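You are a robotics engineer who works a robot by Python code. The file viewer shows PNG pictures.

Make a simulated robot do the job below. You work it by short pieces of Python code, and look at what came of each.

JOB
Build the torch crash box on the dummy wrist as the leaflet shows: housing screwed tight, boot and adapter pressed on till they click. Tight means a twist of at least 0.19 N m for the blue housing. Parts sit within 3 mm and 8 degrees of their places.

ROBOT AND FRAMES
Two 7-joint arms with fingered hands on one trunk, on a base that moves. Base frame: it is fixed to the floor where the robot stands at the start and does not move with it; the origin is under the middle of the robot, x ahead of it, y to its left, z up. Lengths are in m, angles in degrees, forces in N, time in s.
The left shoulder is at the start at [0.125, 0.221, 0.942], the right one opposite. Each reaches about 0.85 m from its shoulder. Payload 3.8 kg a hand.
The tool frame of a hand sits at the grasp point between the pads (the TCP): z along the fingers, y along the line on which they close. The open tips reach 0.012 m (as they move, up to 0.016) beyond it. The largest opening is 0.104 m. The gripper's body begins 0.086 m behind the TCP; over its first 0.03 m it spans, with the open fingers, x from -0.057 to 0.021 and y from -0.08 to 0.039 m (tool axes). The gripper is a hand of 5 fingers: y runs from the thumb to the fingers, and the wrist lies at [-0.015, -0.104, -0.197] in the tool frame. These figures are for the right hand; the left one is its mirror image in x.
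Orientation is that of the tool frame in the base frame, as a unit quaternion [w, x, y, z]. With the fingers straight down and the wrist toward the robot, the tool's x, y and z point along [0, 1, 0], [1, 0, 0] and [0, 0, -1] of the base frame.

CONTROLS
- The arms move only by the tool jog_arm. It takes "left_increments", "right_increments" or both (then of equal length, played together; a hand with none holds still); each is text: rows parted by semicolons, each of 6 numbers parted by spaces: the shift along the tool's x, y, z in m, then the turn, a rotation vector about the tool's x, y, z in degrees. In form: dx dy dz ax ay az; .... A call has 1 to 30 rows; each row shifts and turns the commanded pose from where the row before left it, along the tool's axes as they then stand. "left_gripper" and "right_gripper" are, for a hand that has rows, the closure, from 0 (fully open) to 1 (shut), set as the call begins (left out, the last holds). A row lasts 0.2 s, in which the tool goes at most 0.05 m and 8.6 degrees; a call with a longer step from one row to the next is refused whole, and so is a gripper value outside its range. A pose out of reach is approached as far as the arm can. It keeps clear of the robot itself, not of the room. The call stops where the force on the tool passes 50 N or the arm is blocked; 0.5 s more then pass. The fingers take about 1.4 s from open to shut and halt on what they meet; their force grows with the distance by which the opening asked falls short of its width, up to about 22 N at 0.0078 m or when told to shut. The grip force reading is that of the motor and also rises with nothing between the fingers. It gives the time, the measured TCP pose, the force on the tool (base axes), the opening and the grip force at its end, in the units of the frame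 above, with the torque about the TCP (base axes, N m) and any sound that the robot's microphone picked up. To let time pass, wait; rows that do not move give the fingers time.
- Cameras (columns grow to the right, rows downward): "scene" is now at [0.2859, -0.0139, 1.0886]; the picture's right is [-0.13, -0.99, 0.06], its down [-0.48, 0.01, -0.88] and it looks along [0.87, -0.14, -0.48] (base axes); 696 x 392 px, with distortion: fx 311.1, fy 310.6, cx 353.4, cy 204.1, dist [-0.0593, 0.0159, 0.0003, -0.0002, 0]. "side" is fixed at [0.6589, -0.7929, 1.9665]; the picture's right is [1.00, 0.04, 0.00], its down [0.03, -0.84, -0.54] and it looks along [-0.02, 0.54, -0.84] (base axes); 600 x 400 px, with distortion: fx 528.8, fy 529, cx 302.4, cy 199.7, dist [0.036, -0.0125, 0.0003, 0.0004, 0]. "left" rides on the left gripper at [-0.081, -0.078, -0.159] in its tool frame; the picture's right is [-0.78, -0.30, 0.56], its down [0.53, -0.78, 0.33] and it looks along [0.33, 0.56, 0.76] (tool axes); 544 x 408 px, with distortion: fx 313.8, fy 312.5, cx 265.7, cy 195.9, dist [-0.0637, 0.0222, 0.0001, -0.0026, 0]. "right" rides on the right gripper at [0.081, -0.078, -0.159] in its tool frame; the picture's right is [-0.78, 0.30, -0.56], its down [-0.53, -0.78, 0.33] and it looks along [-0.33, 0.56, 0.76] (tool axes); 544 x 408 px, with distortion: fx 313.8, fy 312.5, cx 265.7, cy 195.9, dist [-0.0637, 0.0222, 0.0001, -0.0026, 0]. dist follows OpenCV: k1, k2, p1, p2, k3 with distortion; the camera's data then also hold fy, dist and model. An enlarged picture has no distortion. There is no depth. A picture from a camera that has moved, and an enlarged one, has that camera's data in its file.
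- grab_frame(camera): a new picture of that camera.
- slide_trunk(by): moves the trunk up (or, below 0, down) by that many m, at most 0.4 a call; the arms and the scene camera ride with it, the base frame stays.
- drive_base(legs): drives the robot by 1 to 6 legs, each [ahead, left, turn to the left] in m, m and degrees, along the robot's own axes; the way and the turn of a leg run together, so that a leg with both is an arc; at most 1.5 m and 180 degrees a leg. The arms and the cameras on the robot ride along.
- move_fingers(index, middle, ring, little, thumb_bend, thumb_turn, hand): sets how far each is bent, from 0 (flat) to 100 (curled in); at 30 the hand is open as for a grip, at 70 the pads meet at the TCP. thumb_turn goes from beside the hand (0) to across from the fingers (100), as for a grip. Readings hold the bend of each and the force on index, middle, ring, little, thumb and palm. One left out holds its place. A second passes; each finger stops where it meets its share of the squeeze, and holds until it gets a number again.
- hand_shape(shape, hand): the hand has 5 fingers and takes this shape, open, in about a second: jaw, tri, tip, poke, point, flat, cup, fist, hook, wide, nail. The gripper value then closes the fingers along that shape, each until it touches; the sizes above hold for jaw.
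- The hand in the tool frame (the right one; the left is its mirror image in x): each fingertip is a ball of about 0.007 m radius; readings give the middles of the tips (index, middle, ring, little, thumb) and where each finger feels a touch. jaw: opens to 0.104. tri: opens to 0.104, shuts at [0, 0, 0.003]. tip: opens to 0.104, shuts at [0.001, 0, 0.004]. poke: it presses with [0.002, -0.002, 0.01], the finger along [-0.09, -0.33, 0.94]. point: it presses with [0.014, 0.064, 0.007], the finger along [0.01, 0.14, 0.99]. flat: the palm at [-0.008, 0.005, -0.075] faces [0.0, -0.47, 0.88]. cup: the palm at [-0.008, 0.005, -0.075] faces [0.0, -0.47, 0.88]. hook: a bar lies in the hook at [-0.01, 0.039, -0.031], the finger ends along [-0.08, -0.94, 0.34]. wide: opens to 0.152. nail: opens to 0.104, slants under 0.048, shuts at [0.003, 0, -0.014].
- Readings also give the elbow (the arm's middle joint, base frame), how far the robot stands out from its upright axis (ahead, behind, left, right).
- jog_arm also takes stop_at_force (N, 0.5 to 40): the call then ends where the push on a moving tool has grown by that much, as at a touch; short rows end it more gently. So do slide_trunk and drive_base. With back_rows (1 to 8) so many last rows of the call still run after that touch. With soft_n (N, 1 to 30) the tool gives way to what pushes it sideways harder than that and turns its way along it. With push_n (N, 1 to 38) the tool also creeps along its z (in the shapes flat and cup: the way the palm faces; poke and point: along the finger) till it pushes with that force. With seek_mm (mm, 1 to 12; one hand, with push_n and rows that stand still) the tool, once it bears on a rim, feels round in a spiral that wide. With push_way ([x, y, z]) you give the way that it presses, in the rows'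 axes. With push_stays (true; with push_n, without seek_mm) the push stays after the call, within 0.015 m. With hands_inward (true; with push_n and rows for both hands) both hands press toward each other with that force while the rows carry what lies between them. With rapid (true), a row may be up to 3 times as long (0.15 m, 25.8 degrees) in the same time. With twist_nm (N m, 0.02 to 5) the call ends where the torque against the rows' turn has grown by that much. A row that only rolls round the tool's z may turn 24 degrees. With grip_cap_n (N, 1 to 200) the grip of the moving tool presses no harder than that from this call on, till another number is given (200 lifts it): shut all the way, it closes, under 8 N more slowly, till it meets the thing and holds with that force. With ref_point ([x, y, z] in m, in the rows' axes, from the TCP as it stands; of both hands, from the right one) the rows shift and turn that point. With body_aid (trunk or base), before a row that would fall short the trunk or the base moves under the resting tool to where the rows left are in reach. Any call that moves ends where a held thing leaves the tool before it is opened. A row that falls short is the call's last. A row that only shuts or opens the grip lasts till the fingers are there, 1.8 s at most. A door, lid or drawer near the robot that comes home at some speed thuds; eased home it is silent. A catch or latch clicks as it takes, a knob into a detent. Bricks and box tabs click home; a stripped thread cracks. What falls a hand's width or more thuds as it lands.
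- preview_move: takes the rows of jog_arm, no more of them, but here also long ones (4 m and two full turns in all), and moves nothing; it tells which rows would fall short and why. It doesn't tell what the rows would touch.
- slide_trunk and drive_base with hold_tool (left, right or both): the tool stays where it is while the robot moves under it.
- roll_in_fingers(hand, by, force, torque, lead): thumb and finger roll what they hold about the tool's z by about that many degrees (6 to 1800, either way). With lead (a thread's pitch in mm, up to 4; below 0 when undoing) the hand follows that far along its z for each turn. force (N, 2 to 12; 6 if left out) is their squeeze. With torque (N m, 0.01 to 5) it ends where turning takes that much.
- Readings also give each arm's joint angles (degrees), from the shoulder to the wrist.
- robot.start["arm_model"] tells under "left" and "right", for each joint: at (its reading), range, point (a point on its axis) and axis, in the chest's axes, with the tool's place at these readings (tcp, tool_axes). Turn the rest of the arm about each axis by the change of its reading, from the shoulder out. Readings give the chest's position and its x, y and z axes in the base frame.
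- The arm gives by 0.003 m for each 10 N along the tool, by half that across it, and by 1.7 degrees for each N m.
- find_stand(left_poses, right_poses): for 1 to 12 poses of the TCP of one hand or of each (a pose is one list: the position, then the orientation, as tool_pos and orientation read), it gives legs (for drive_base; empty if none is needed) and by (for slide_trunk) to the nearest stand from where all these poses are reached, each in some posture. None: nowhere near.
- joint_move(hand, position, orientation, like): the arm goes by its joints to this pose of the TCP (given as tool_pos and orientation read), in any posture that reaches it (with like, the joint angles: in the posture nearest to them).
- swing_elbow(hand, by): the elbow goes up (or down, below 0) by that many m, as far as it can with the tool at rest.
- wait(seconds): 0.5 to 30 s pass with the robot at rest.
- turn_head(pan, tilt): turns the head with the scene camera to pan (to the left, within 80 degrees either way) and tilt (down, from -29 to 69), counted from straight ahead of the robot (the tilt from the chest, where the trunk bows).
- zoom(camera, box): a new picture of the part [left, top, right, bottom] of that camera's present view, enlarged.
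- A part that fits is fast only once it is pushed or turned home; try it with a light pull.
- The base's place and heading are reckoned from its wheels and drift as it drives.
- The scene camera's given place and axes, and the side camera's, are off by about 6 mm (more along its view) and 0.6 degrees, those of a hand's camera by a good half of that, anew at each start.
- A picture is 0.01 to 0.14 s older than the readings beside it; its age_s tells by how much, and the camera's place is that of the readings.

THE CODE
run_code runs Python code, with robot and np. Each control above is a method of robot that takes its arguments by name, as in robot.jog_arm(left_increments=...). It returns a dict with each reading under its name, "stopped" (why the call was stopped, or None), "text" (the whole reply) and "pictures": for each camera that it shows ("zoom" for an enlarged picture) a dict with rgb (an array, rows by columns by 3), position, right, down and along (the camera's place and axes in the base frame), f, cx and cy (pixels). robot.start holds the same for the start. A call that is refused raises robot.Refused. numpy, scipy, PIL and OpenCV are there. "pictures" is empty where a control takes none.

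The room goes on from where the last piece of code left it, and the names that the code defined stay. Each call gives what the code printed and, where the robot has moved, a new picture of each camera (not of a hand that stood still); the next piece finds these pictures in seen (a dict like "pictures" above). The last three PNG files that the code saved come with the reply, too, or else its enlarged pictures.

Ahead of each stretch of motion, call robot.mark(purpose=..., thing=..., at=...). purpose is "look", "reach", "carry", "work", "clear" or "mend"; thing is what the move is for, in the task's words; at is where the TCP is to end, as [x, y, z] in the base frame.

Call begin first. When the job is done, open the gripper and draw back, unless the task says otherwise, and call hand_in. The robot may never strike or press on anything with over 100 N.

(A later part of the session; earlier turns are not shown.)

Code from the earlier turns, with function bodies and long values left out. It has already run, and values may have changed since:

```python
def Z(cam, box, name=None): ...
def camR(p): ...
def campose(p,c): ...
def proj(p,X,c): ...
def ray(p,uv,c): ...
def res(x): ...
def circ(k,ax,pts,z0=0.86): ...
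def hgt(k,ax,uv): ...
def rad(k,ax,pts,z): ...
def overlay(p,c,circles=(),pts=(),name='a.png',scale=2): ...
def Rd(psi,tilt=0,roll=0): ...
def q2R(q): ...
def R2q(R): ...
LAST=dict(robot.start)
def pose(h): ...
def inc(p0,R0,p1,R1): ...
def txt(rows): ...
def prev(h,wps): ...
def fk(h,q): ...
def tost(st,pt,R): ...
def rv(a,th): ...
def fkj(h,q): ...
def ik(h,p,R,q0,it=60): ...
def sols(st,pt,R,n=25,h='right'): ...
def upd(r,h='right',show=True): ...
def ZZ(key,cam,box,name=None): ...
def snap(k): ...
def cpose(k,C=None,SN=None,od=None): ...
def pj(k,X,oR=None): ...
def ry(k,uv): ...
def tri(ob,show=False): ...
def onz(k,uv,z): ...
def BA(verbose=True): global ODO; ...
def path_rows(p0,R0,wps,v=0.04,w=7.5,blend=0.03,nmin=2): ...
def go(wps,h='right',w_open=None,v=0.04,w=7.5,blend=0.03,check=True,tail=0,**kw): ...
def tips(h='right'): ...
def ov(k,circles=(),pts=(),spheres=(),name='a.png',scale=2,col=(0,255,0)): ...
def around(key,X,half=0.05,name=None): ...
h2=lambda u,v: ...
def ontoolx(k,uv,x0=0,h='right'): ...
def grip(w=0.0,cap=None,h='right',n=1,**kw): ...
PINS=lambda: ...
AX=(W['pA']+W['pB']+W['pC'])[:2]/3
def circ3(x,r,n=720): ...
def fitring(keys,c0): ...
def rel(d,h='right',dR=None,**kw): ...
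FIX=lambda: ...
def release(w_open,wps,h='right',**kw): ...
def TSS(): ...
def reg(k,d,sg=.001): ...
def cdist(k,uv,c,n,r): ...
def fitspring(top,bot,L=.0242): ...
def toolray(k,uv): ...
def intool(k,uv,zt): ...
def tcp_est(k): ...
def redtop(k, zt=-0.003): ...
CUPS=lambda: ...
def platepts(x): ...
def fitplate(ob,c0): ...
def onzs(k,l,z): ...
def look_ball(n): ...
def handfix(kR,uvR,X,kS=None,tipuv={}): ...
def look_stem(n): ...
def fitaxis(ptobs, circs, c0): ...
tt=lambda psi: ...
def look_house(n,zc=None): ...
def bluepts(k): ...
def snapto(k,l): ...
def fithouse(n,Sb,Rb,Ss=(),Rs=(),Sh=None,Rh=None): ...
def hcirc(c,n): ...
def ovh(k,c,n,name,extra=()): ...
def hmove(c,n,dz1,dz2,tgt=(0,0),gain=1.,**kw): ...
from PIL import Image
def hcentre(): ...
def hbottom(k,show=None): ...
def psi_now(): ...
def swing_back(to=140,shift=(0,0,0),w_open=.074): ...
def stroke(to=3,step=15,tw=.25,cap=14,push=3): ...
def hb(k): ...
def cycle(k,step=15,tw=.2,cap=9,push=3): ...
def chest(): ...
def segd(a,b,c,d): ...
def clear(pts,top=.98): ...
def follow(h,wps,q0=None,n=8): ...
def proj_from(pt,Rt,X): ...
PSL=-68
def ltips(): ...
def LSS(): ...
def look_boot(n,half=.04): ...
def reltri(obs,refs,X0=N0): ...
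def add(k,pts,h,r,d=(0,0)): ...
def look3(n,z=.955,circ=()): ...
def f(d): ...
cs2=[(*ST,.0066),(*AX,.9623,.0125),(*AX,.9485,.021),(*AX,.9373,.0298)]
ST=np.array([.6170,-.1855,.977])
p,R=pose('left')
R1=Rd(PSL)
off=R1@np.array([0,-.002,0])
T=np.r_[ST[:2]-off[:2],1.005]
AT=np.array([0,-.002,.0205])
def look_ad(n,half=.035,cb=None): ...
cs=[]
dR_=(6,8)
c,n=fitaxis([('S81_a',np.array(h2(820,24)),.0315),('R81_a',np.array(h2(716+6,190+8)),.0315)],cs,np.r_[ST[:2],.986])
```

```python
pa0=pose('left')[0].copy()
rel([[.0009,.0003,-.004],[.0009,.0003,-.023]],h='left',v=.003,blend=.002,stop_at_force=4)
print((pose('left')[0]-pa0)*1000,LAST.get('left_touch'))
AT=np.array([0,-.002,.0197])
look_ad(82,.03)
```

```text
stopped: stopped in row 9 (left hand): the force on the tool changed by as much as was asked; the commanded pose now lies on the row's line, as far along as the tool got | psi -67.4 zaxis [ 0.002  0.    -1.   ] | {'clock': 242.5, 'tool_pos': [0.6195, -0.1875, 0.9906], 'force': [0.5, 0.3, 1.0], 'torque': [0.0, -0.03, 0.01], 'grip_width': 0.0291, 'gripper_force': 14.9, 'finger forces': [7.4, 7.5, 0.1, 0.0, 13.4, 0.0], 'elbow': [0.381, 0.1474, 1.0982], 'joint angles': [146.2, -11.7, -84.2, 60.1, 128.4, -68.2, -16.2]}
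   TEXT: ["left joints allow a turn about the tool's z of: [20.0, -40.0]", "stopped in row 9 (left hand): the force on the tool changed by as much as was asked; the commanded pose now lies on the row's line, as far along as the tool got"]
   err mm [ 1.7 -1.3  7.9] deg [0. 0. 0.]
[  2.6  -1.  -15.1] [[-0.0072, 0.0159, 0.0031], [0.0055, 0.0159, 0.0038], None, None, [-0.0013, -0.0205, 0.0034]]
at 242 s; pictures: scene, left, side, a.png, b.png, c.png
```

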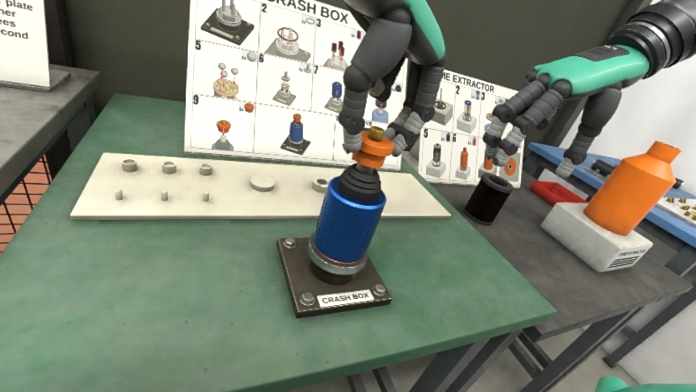

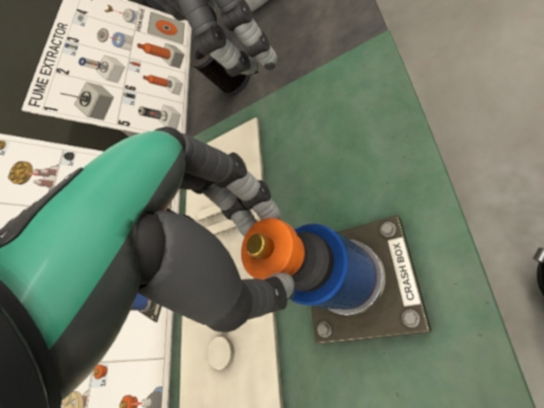

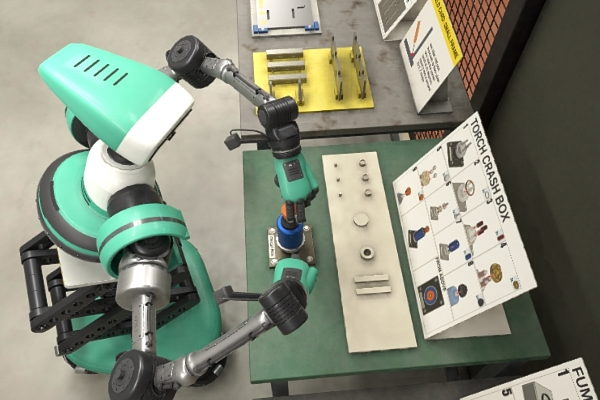

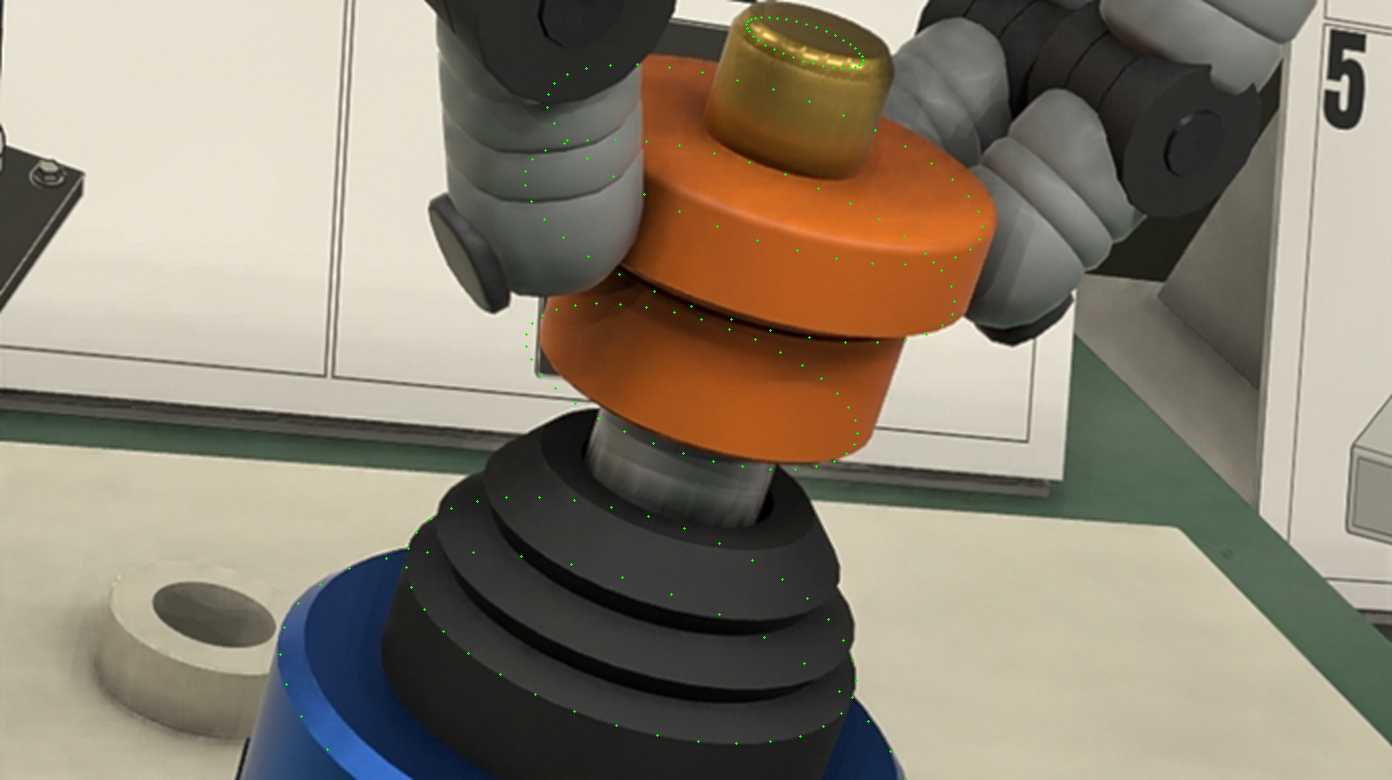

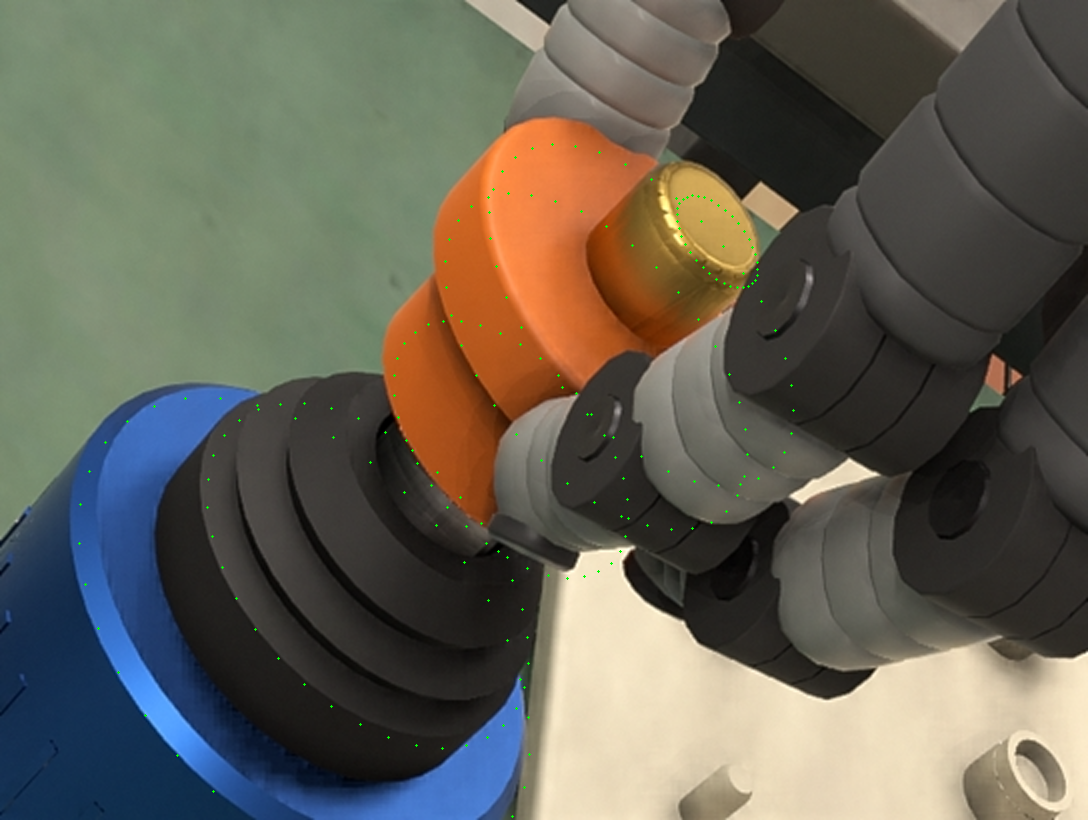

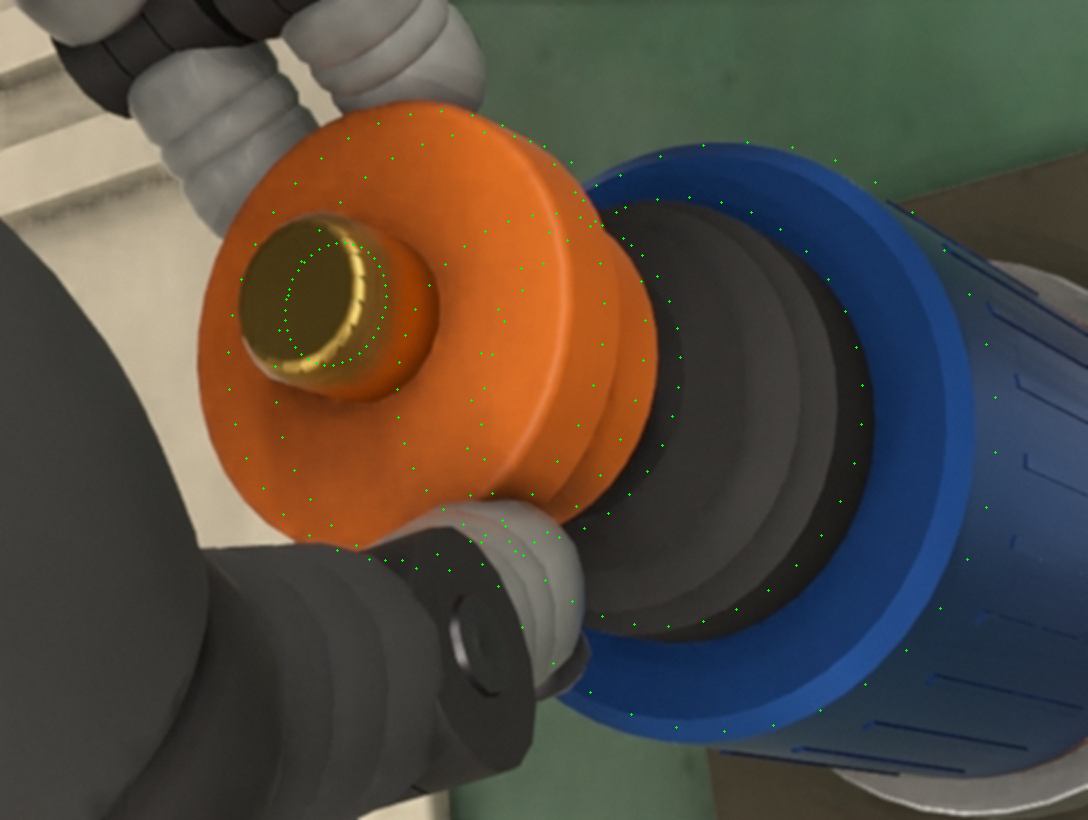

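```python
p,R=pose('left'); down=(R.T@np.array([0,0,-1.])).tolist()
robot.mark(purpose='work',thing='orange adapter',at=[float(p[0]),float(p[1]),.983])
r=upd(robot.jog_arm(left_increments=txt([np.zeros(6)]*8),push_n=12,push_way=down,left_gripper=1.0,grip_cap_n=19),'left')
print((pose('left')[0]-pa0)*1000,LAST['left_fingertips'],LAST.get('left_touch'),r.get('left_mean force'))
look_ad(83,.03)
```

```text
stopped: None | psi -67.5 zaxis [ 0.007 -0.007 -1.   ] | {'clock': 244.2, 'tool_pos': [0.6184, -0.1867, 0.9885], 'force': [0.7, 0.5, 11.8], 'torque': [-0.01, -0.01, -0.01], 'grip_width': 0.0295, 'gripper_force': 19.4, 'finger forces': [9.8, 9.8, 0.0, 0.0, 19.4, 0.0], 'elbow': [0.3767, 0.1484, 1.0955], 'joint angles': [145.6, -11.1, -84.3, 61.5, 127.8, -67.2, -15.6]}
   TEXT: ["left joints allow a turn about the tool's z of: [20.0, -40.0]"]
[  1.5  -0.2 -17.2] [[-0.0085, 0.0202, 0.0041], [0.0083, 0.0191, 0.0026], [0.0247, -0.005, -0.0652], [0.0372, -0.0067, -0.07], [-0.0002, -0.0245, 0.002]] [[-0.0081, 0.0155, 0.0039], [0.0071, 0.0161, 0.0039], None, None, [-0.0005, -0.0201, 0.0028]] [0.43, 0.29, 8.54]
at 244 s; pictures: scene, left, side, a.png, b.png, c.png
```

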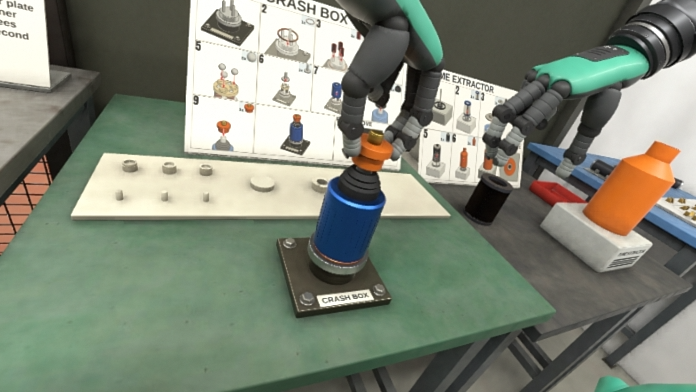

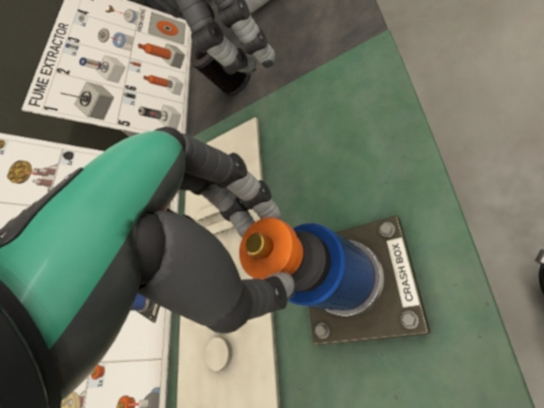

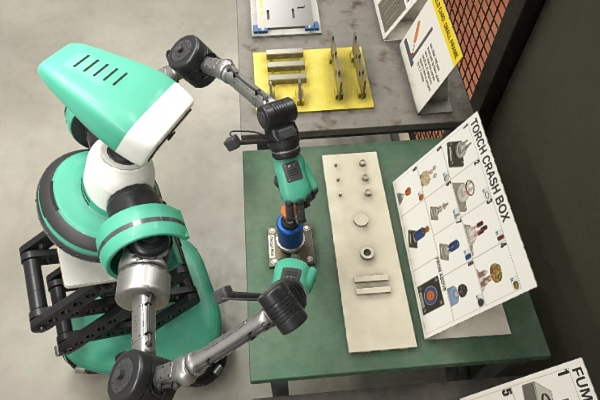

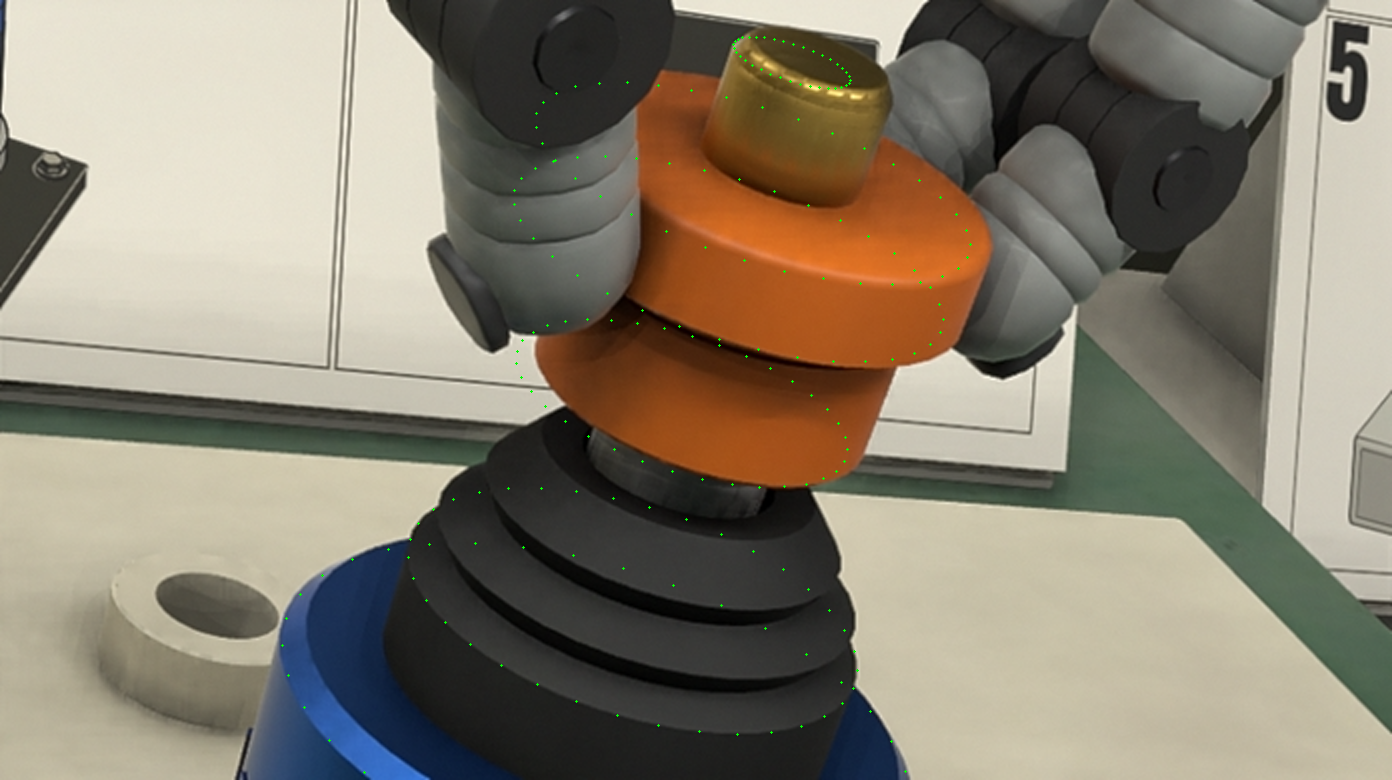

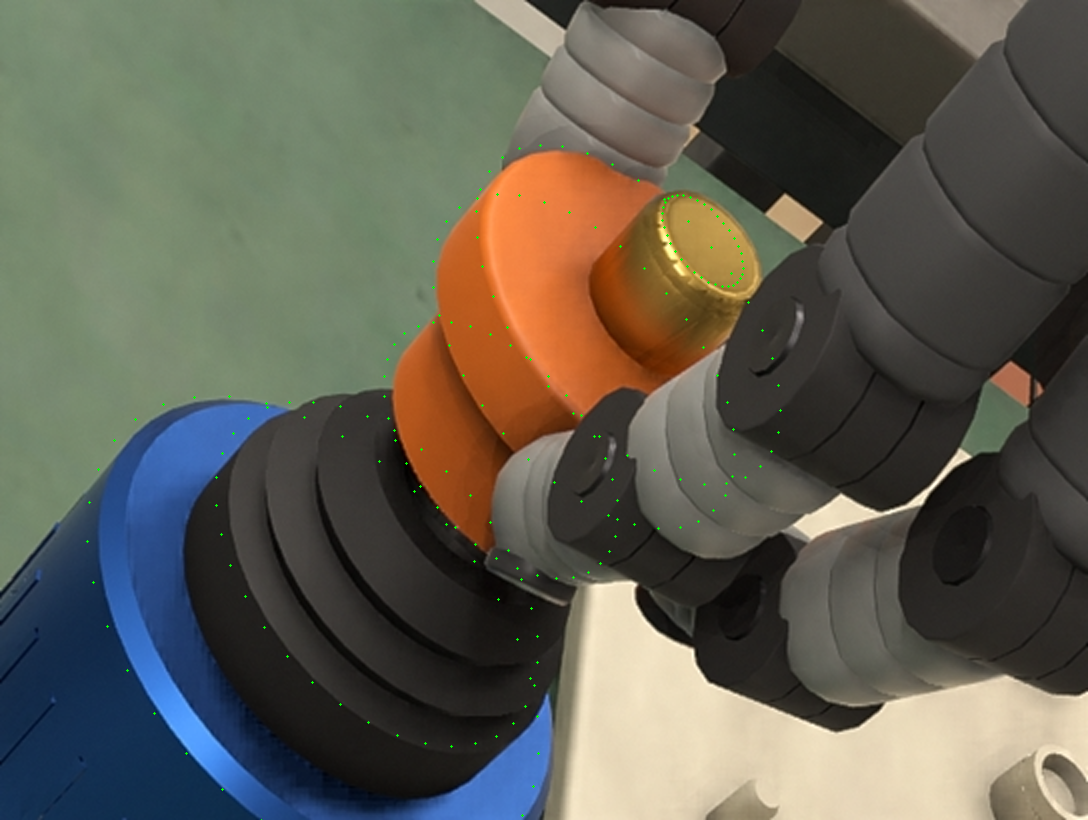

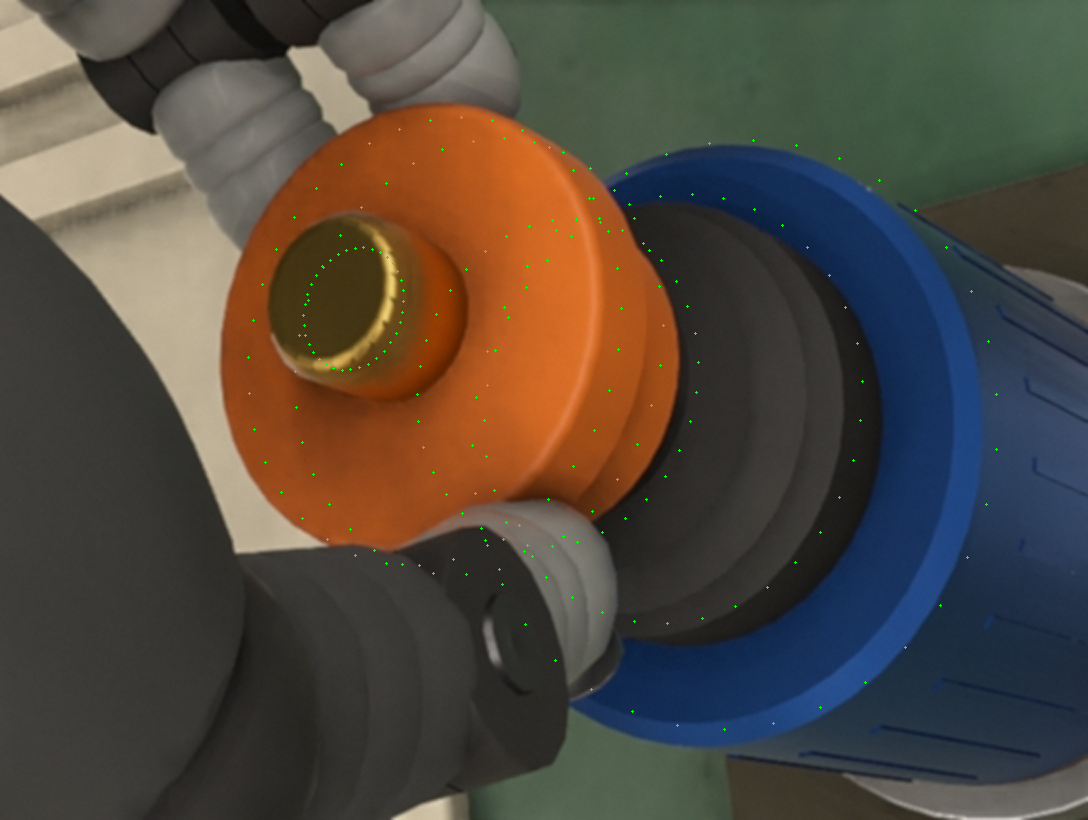

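```python
cs=[]
add('S83_a',[(537,350),(565,400),(630,448),(700,475),(780,487),(845,475)],0,.015,(0,0))
add('S83_a',[(660,315),(740,345),(830,363),(900,366)],.014,.019)
add('S83_a',[(670,222),(760,260),(860,283),(940,282),(990,240),(950,180)],.021,.019)
dR_=(-8,-4)
add('R83_a',[(393,400),(405,460),(440,510),(480,548)],0,.015,dR_)
add('R83_a',[(437,290),(447,350),(475,410),(505,448)],.014,.019,dR_)
add('R83_a',[(550,152),(490,200),(487,270),(520,350),(575,413),(620,172)],.021,.019,dR_)
c,n=fitaxis([('S83_a',np.array(h2(814,60)),.0315),('R83_a',np.array(h2(712-8,243-4)),.0315)],cs,np.r_[AX,.969])
print((c-np.r_[AX,.9623])*1000)
p_=robot.zoom(camera='scene',box=[270,105,325,160])['pictures']['zoom']['rgb']; Image.fromarray(p_).resize((p_.shape[1]*2,p_.shape[0]*2),Image.BICUBIC).save('a.png')
p_=robot.zoom(camera='scene',box=[195,105,255,160])['pictures']['zoom']['rgb']; Image.fromarray(p_).resize((p_.shape[1]*2,p_.shape[0]*2),Image.BICUBIC).save('b.png')
```

```text
c [ 0.618  -0.1866  0.9695] lean [-1.8  0.1] res [ 0.7  0.2 -2.1  1.9  1.   1.2 -0.8 -1.1 -0.7 -0.6 -1.9 -1.5 -0.8 -1.9
  1.3  0.9  0.7  1.3  0.3 -1.   1.1 -0.7  0.6  0.9  0.2 -1.7 -3.5 -3.3
 -1.5  3.2  1.7  0.4  1.7 -0.8]
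[ 0.74759296 -0.12006721  7.17841515]
at 244 s; pictures: a.png, b.png
```

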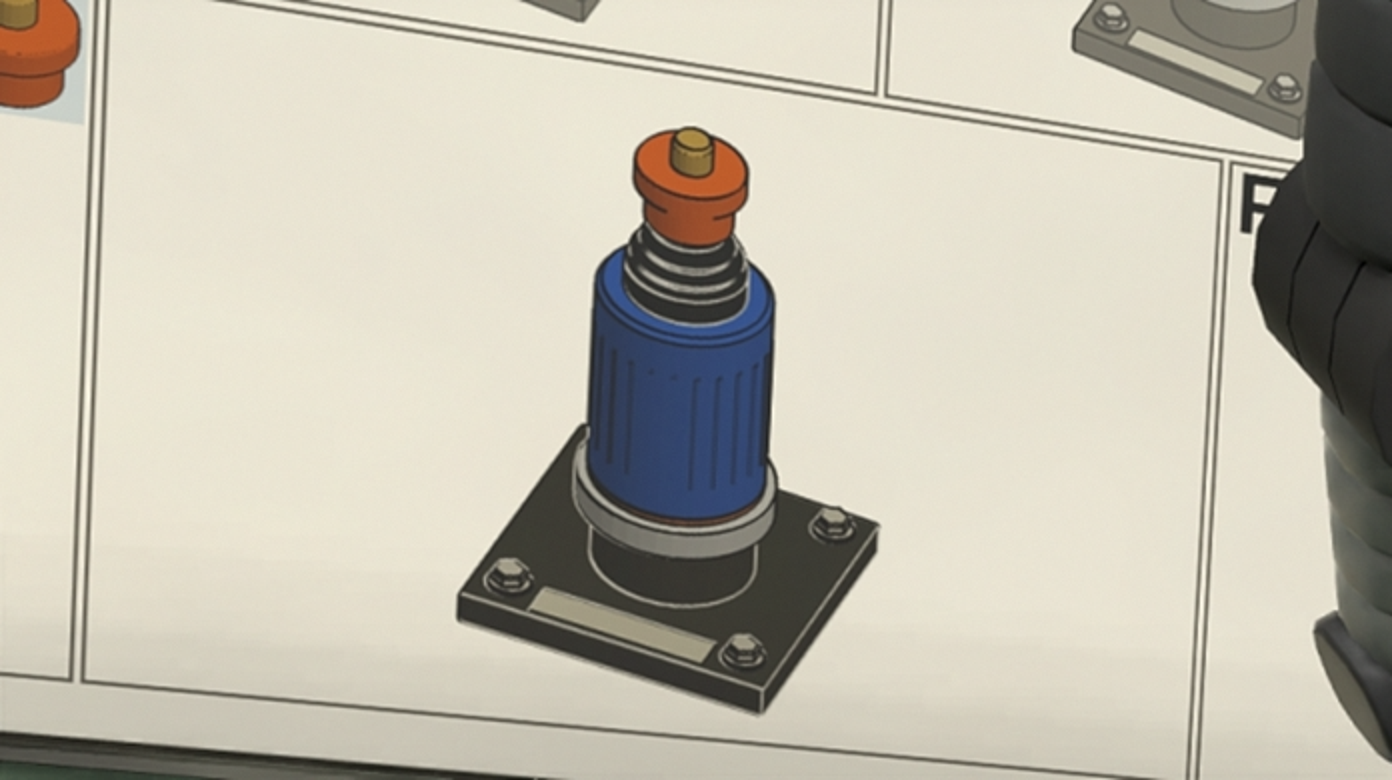

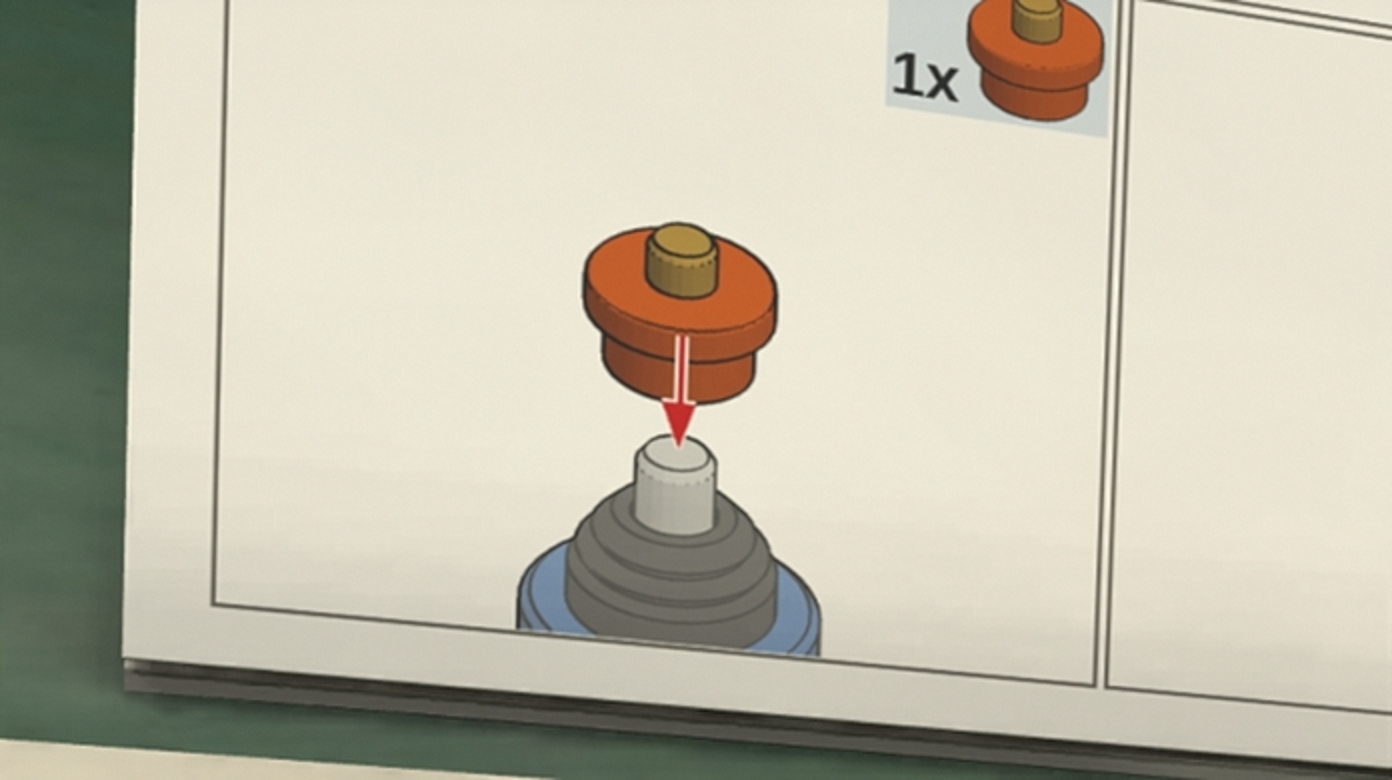

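```python
p,R=pose('left'); u=R.T@np.array([.00005,0,-.001])
r=upd(robot.jog_arm(left_increments=txt([np.r_[u,0,0,0]]*7),stop_at_force=10),'left')
print((pose('left')[0]-pa0)*1000,LAST['left_fingertips'],LAST.get('left_touch'))
look_ad(84,.03)
```

```text
stopped: None | psi -67.5 zaxis [ 0.008 -0.009 -1.   ] | {'clock': 246.0, 'tool_pos': [0.6188, -0.188, 0.9833], 'force': [-0.4, 0.3, 15.0], 'torque': [-0.01, 0.06, 0.0], 'grip_width': 0.0294, 'gripper_force': 18.5, 'finger forces': [11.6, 10.0, 0.0, 0.0, 19.8, 0.0], 'elbow': [0.38, 0.1513, 1.094], 'joint angles': [145.1, -10.9, -84.4, 62.1, 127.5, -66.6, -15.5]}
   TEXT: ["left joints allow a turn about the tool's z of: [20.0, -40.0]", 'heard: snap']
[  1.9  -1.5 -22.4] [[-0.0083, 0.02, 0.0033], [0.0091, 0.02, 0.0046], [0.0247, -0.005, -0.0652], [0.0372, -0.0067, -0.07], [-0.0002, -0.0245, 0.002]] [[-0.0067, 0.0156, 0.0042], [0.007, 0.0161, 0.0045], None, None, [-0.0009, -0.0205, 0.0035]]
at 246 s; pictures: scene, left, side, a.png, b.png, c.png
```

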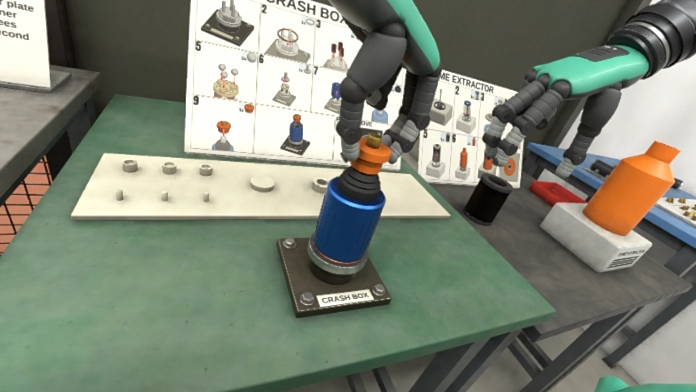

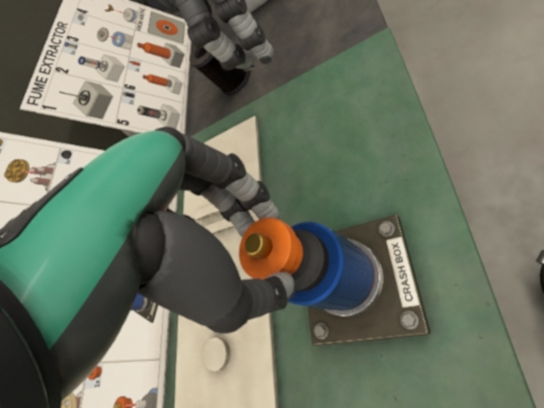

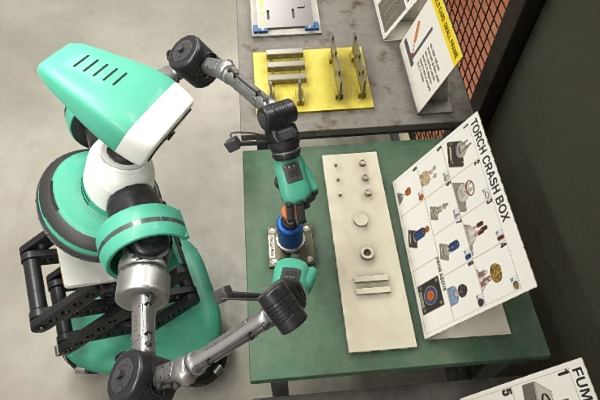

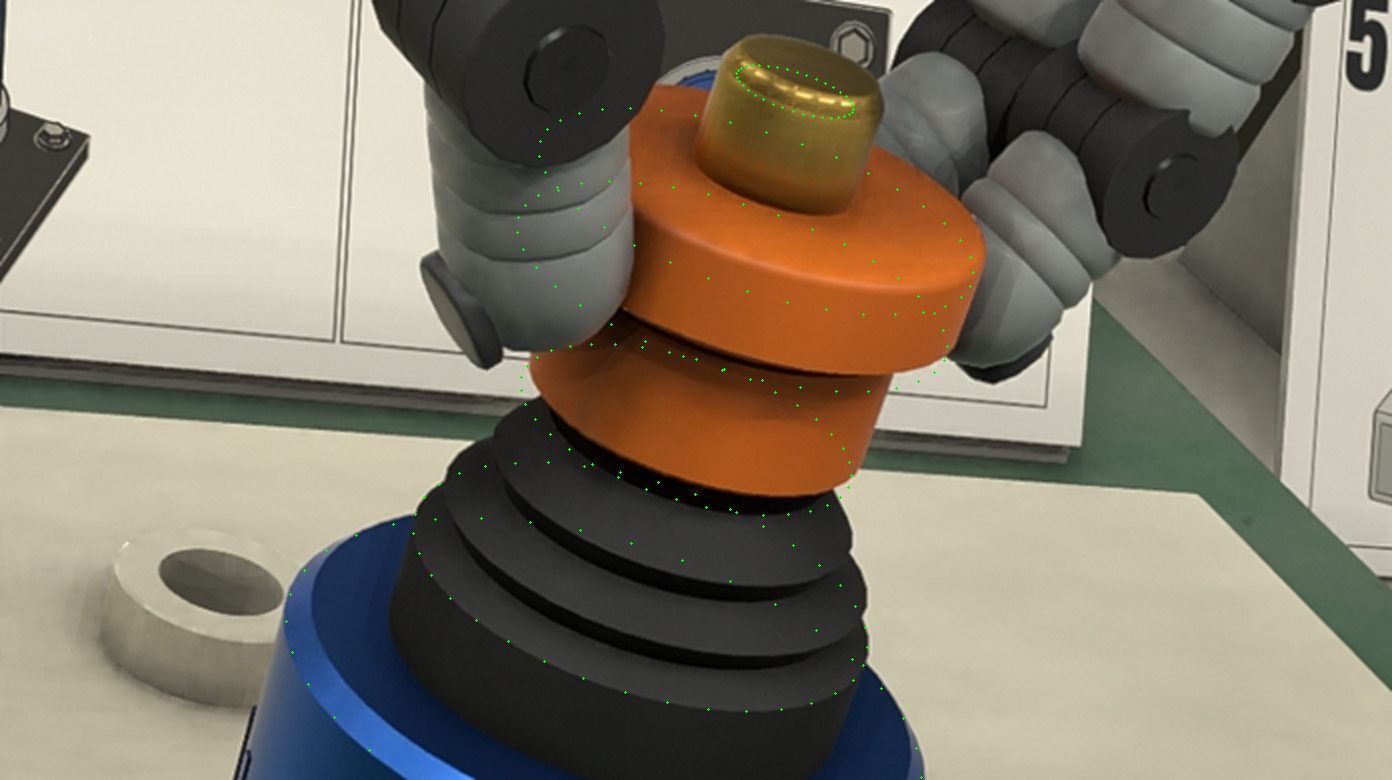

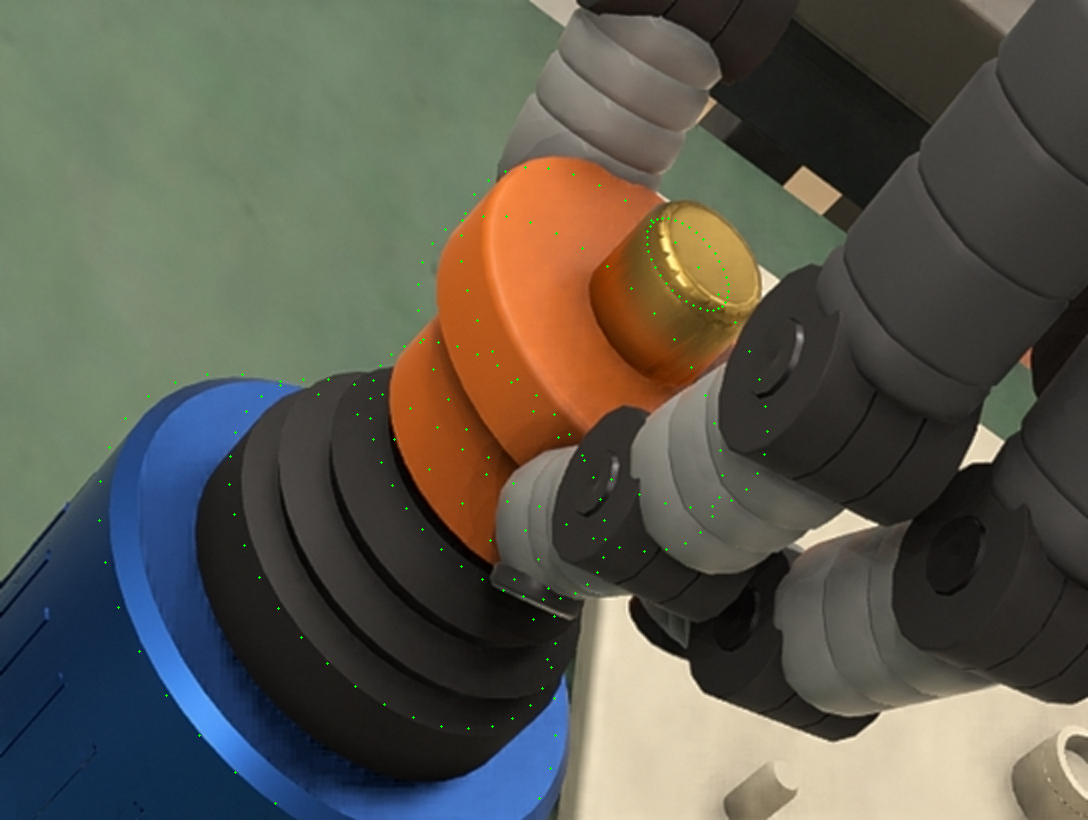

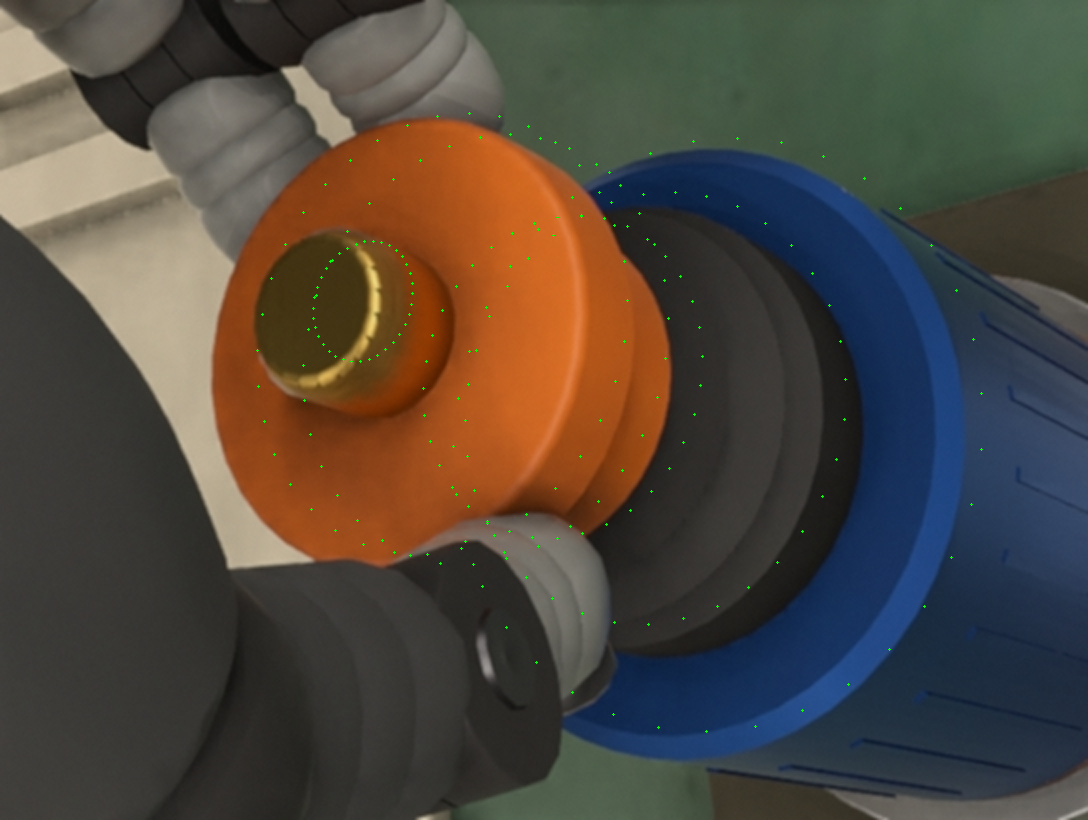

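```python
p,R=pose('left'); upw=(R.T@np.array([0,0,1.])).tolist()
r=upd(robot.jog_arm(left_increments=txt([np.zeros(6)]*8),push_n=3,push_way=upw),'left')
print((pose('left')[0]-pa0)*1000,LAST.get('left_touch'),r.get('left_mean force'))
look_ad(85,.03,cb=np.r_[AX,.9655])
```

```text
stopped: None | psi -67.5 zaxis [ 0.003 -0.004 -1.   ] | {'clock': 247.8, 'tool_pos': [0.621, -0.1877, 0.9862], 'force': [-0.3, -1.2, -2.3], 'torque': [-0.02, 0.0, -0.01], 'grip_width': 0.0279, 'gripper_force': 19.5, 'finger forces': [10.0, 8.2, 0.1, 0.0, 16.4, 0.1], 'elbow': [0.3808, 0.1494, 1.0938], 'joint angles': [145.1, -11.7, -83.7, 60.7, 127.1, -68.0, -15.7]}
   TEXT: ["left joints allow a turn about the tool's z of: [20.0, -40.0]"]
[  4.1  -1.2 -19.5] [[-0.0061, 0.0156, 0.0038], [0.0073, 0.0152, 0.0047], None, None, [-0.0008, -0.0198, 0.0039]] [-0.31, 0.16, -2.58]
at 248 s; pictures: scene, left, side, a.png, b.png, c.png
```

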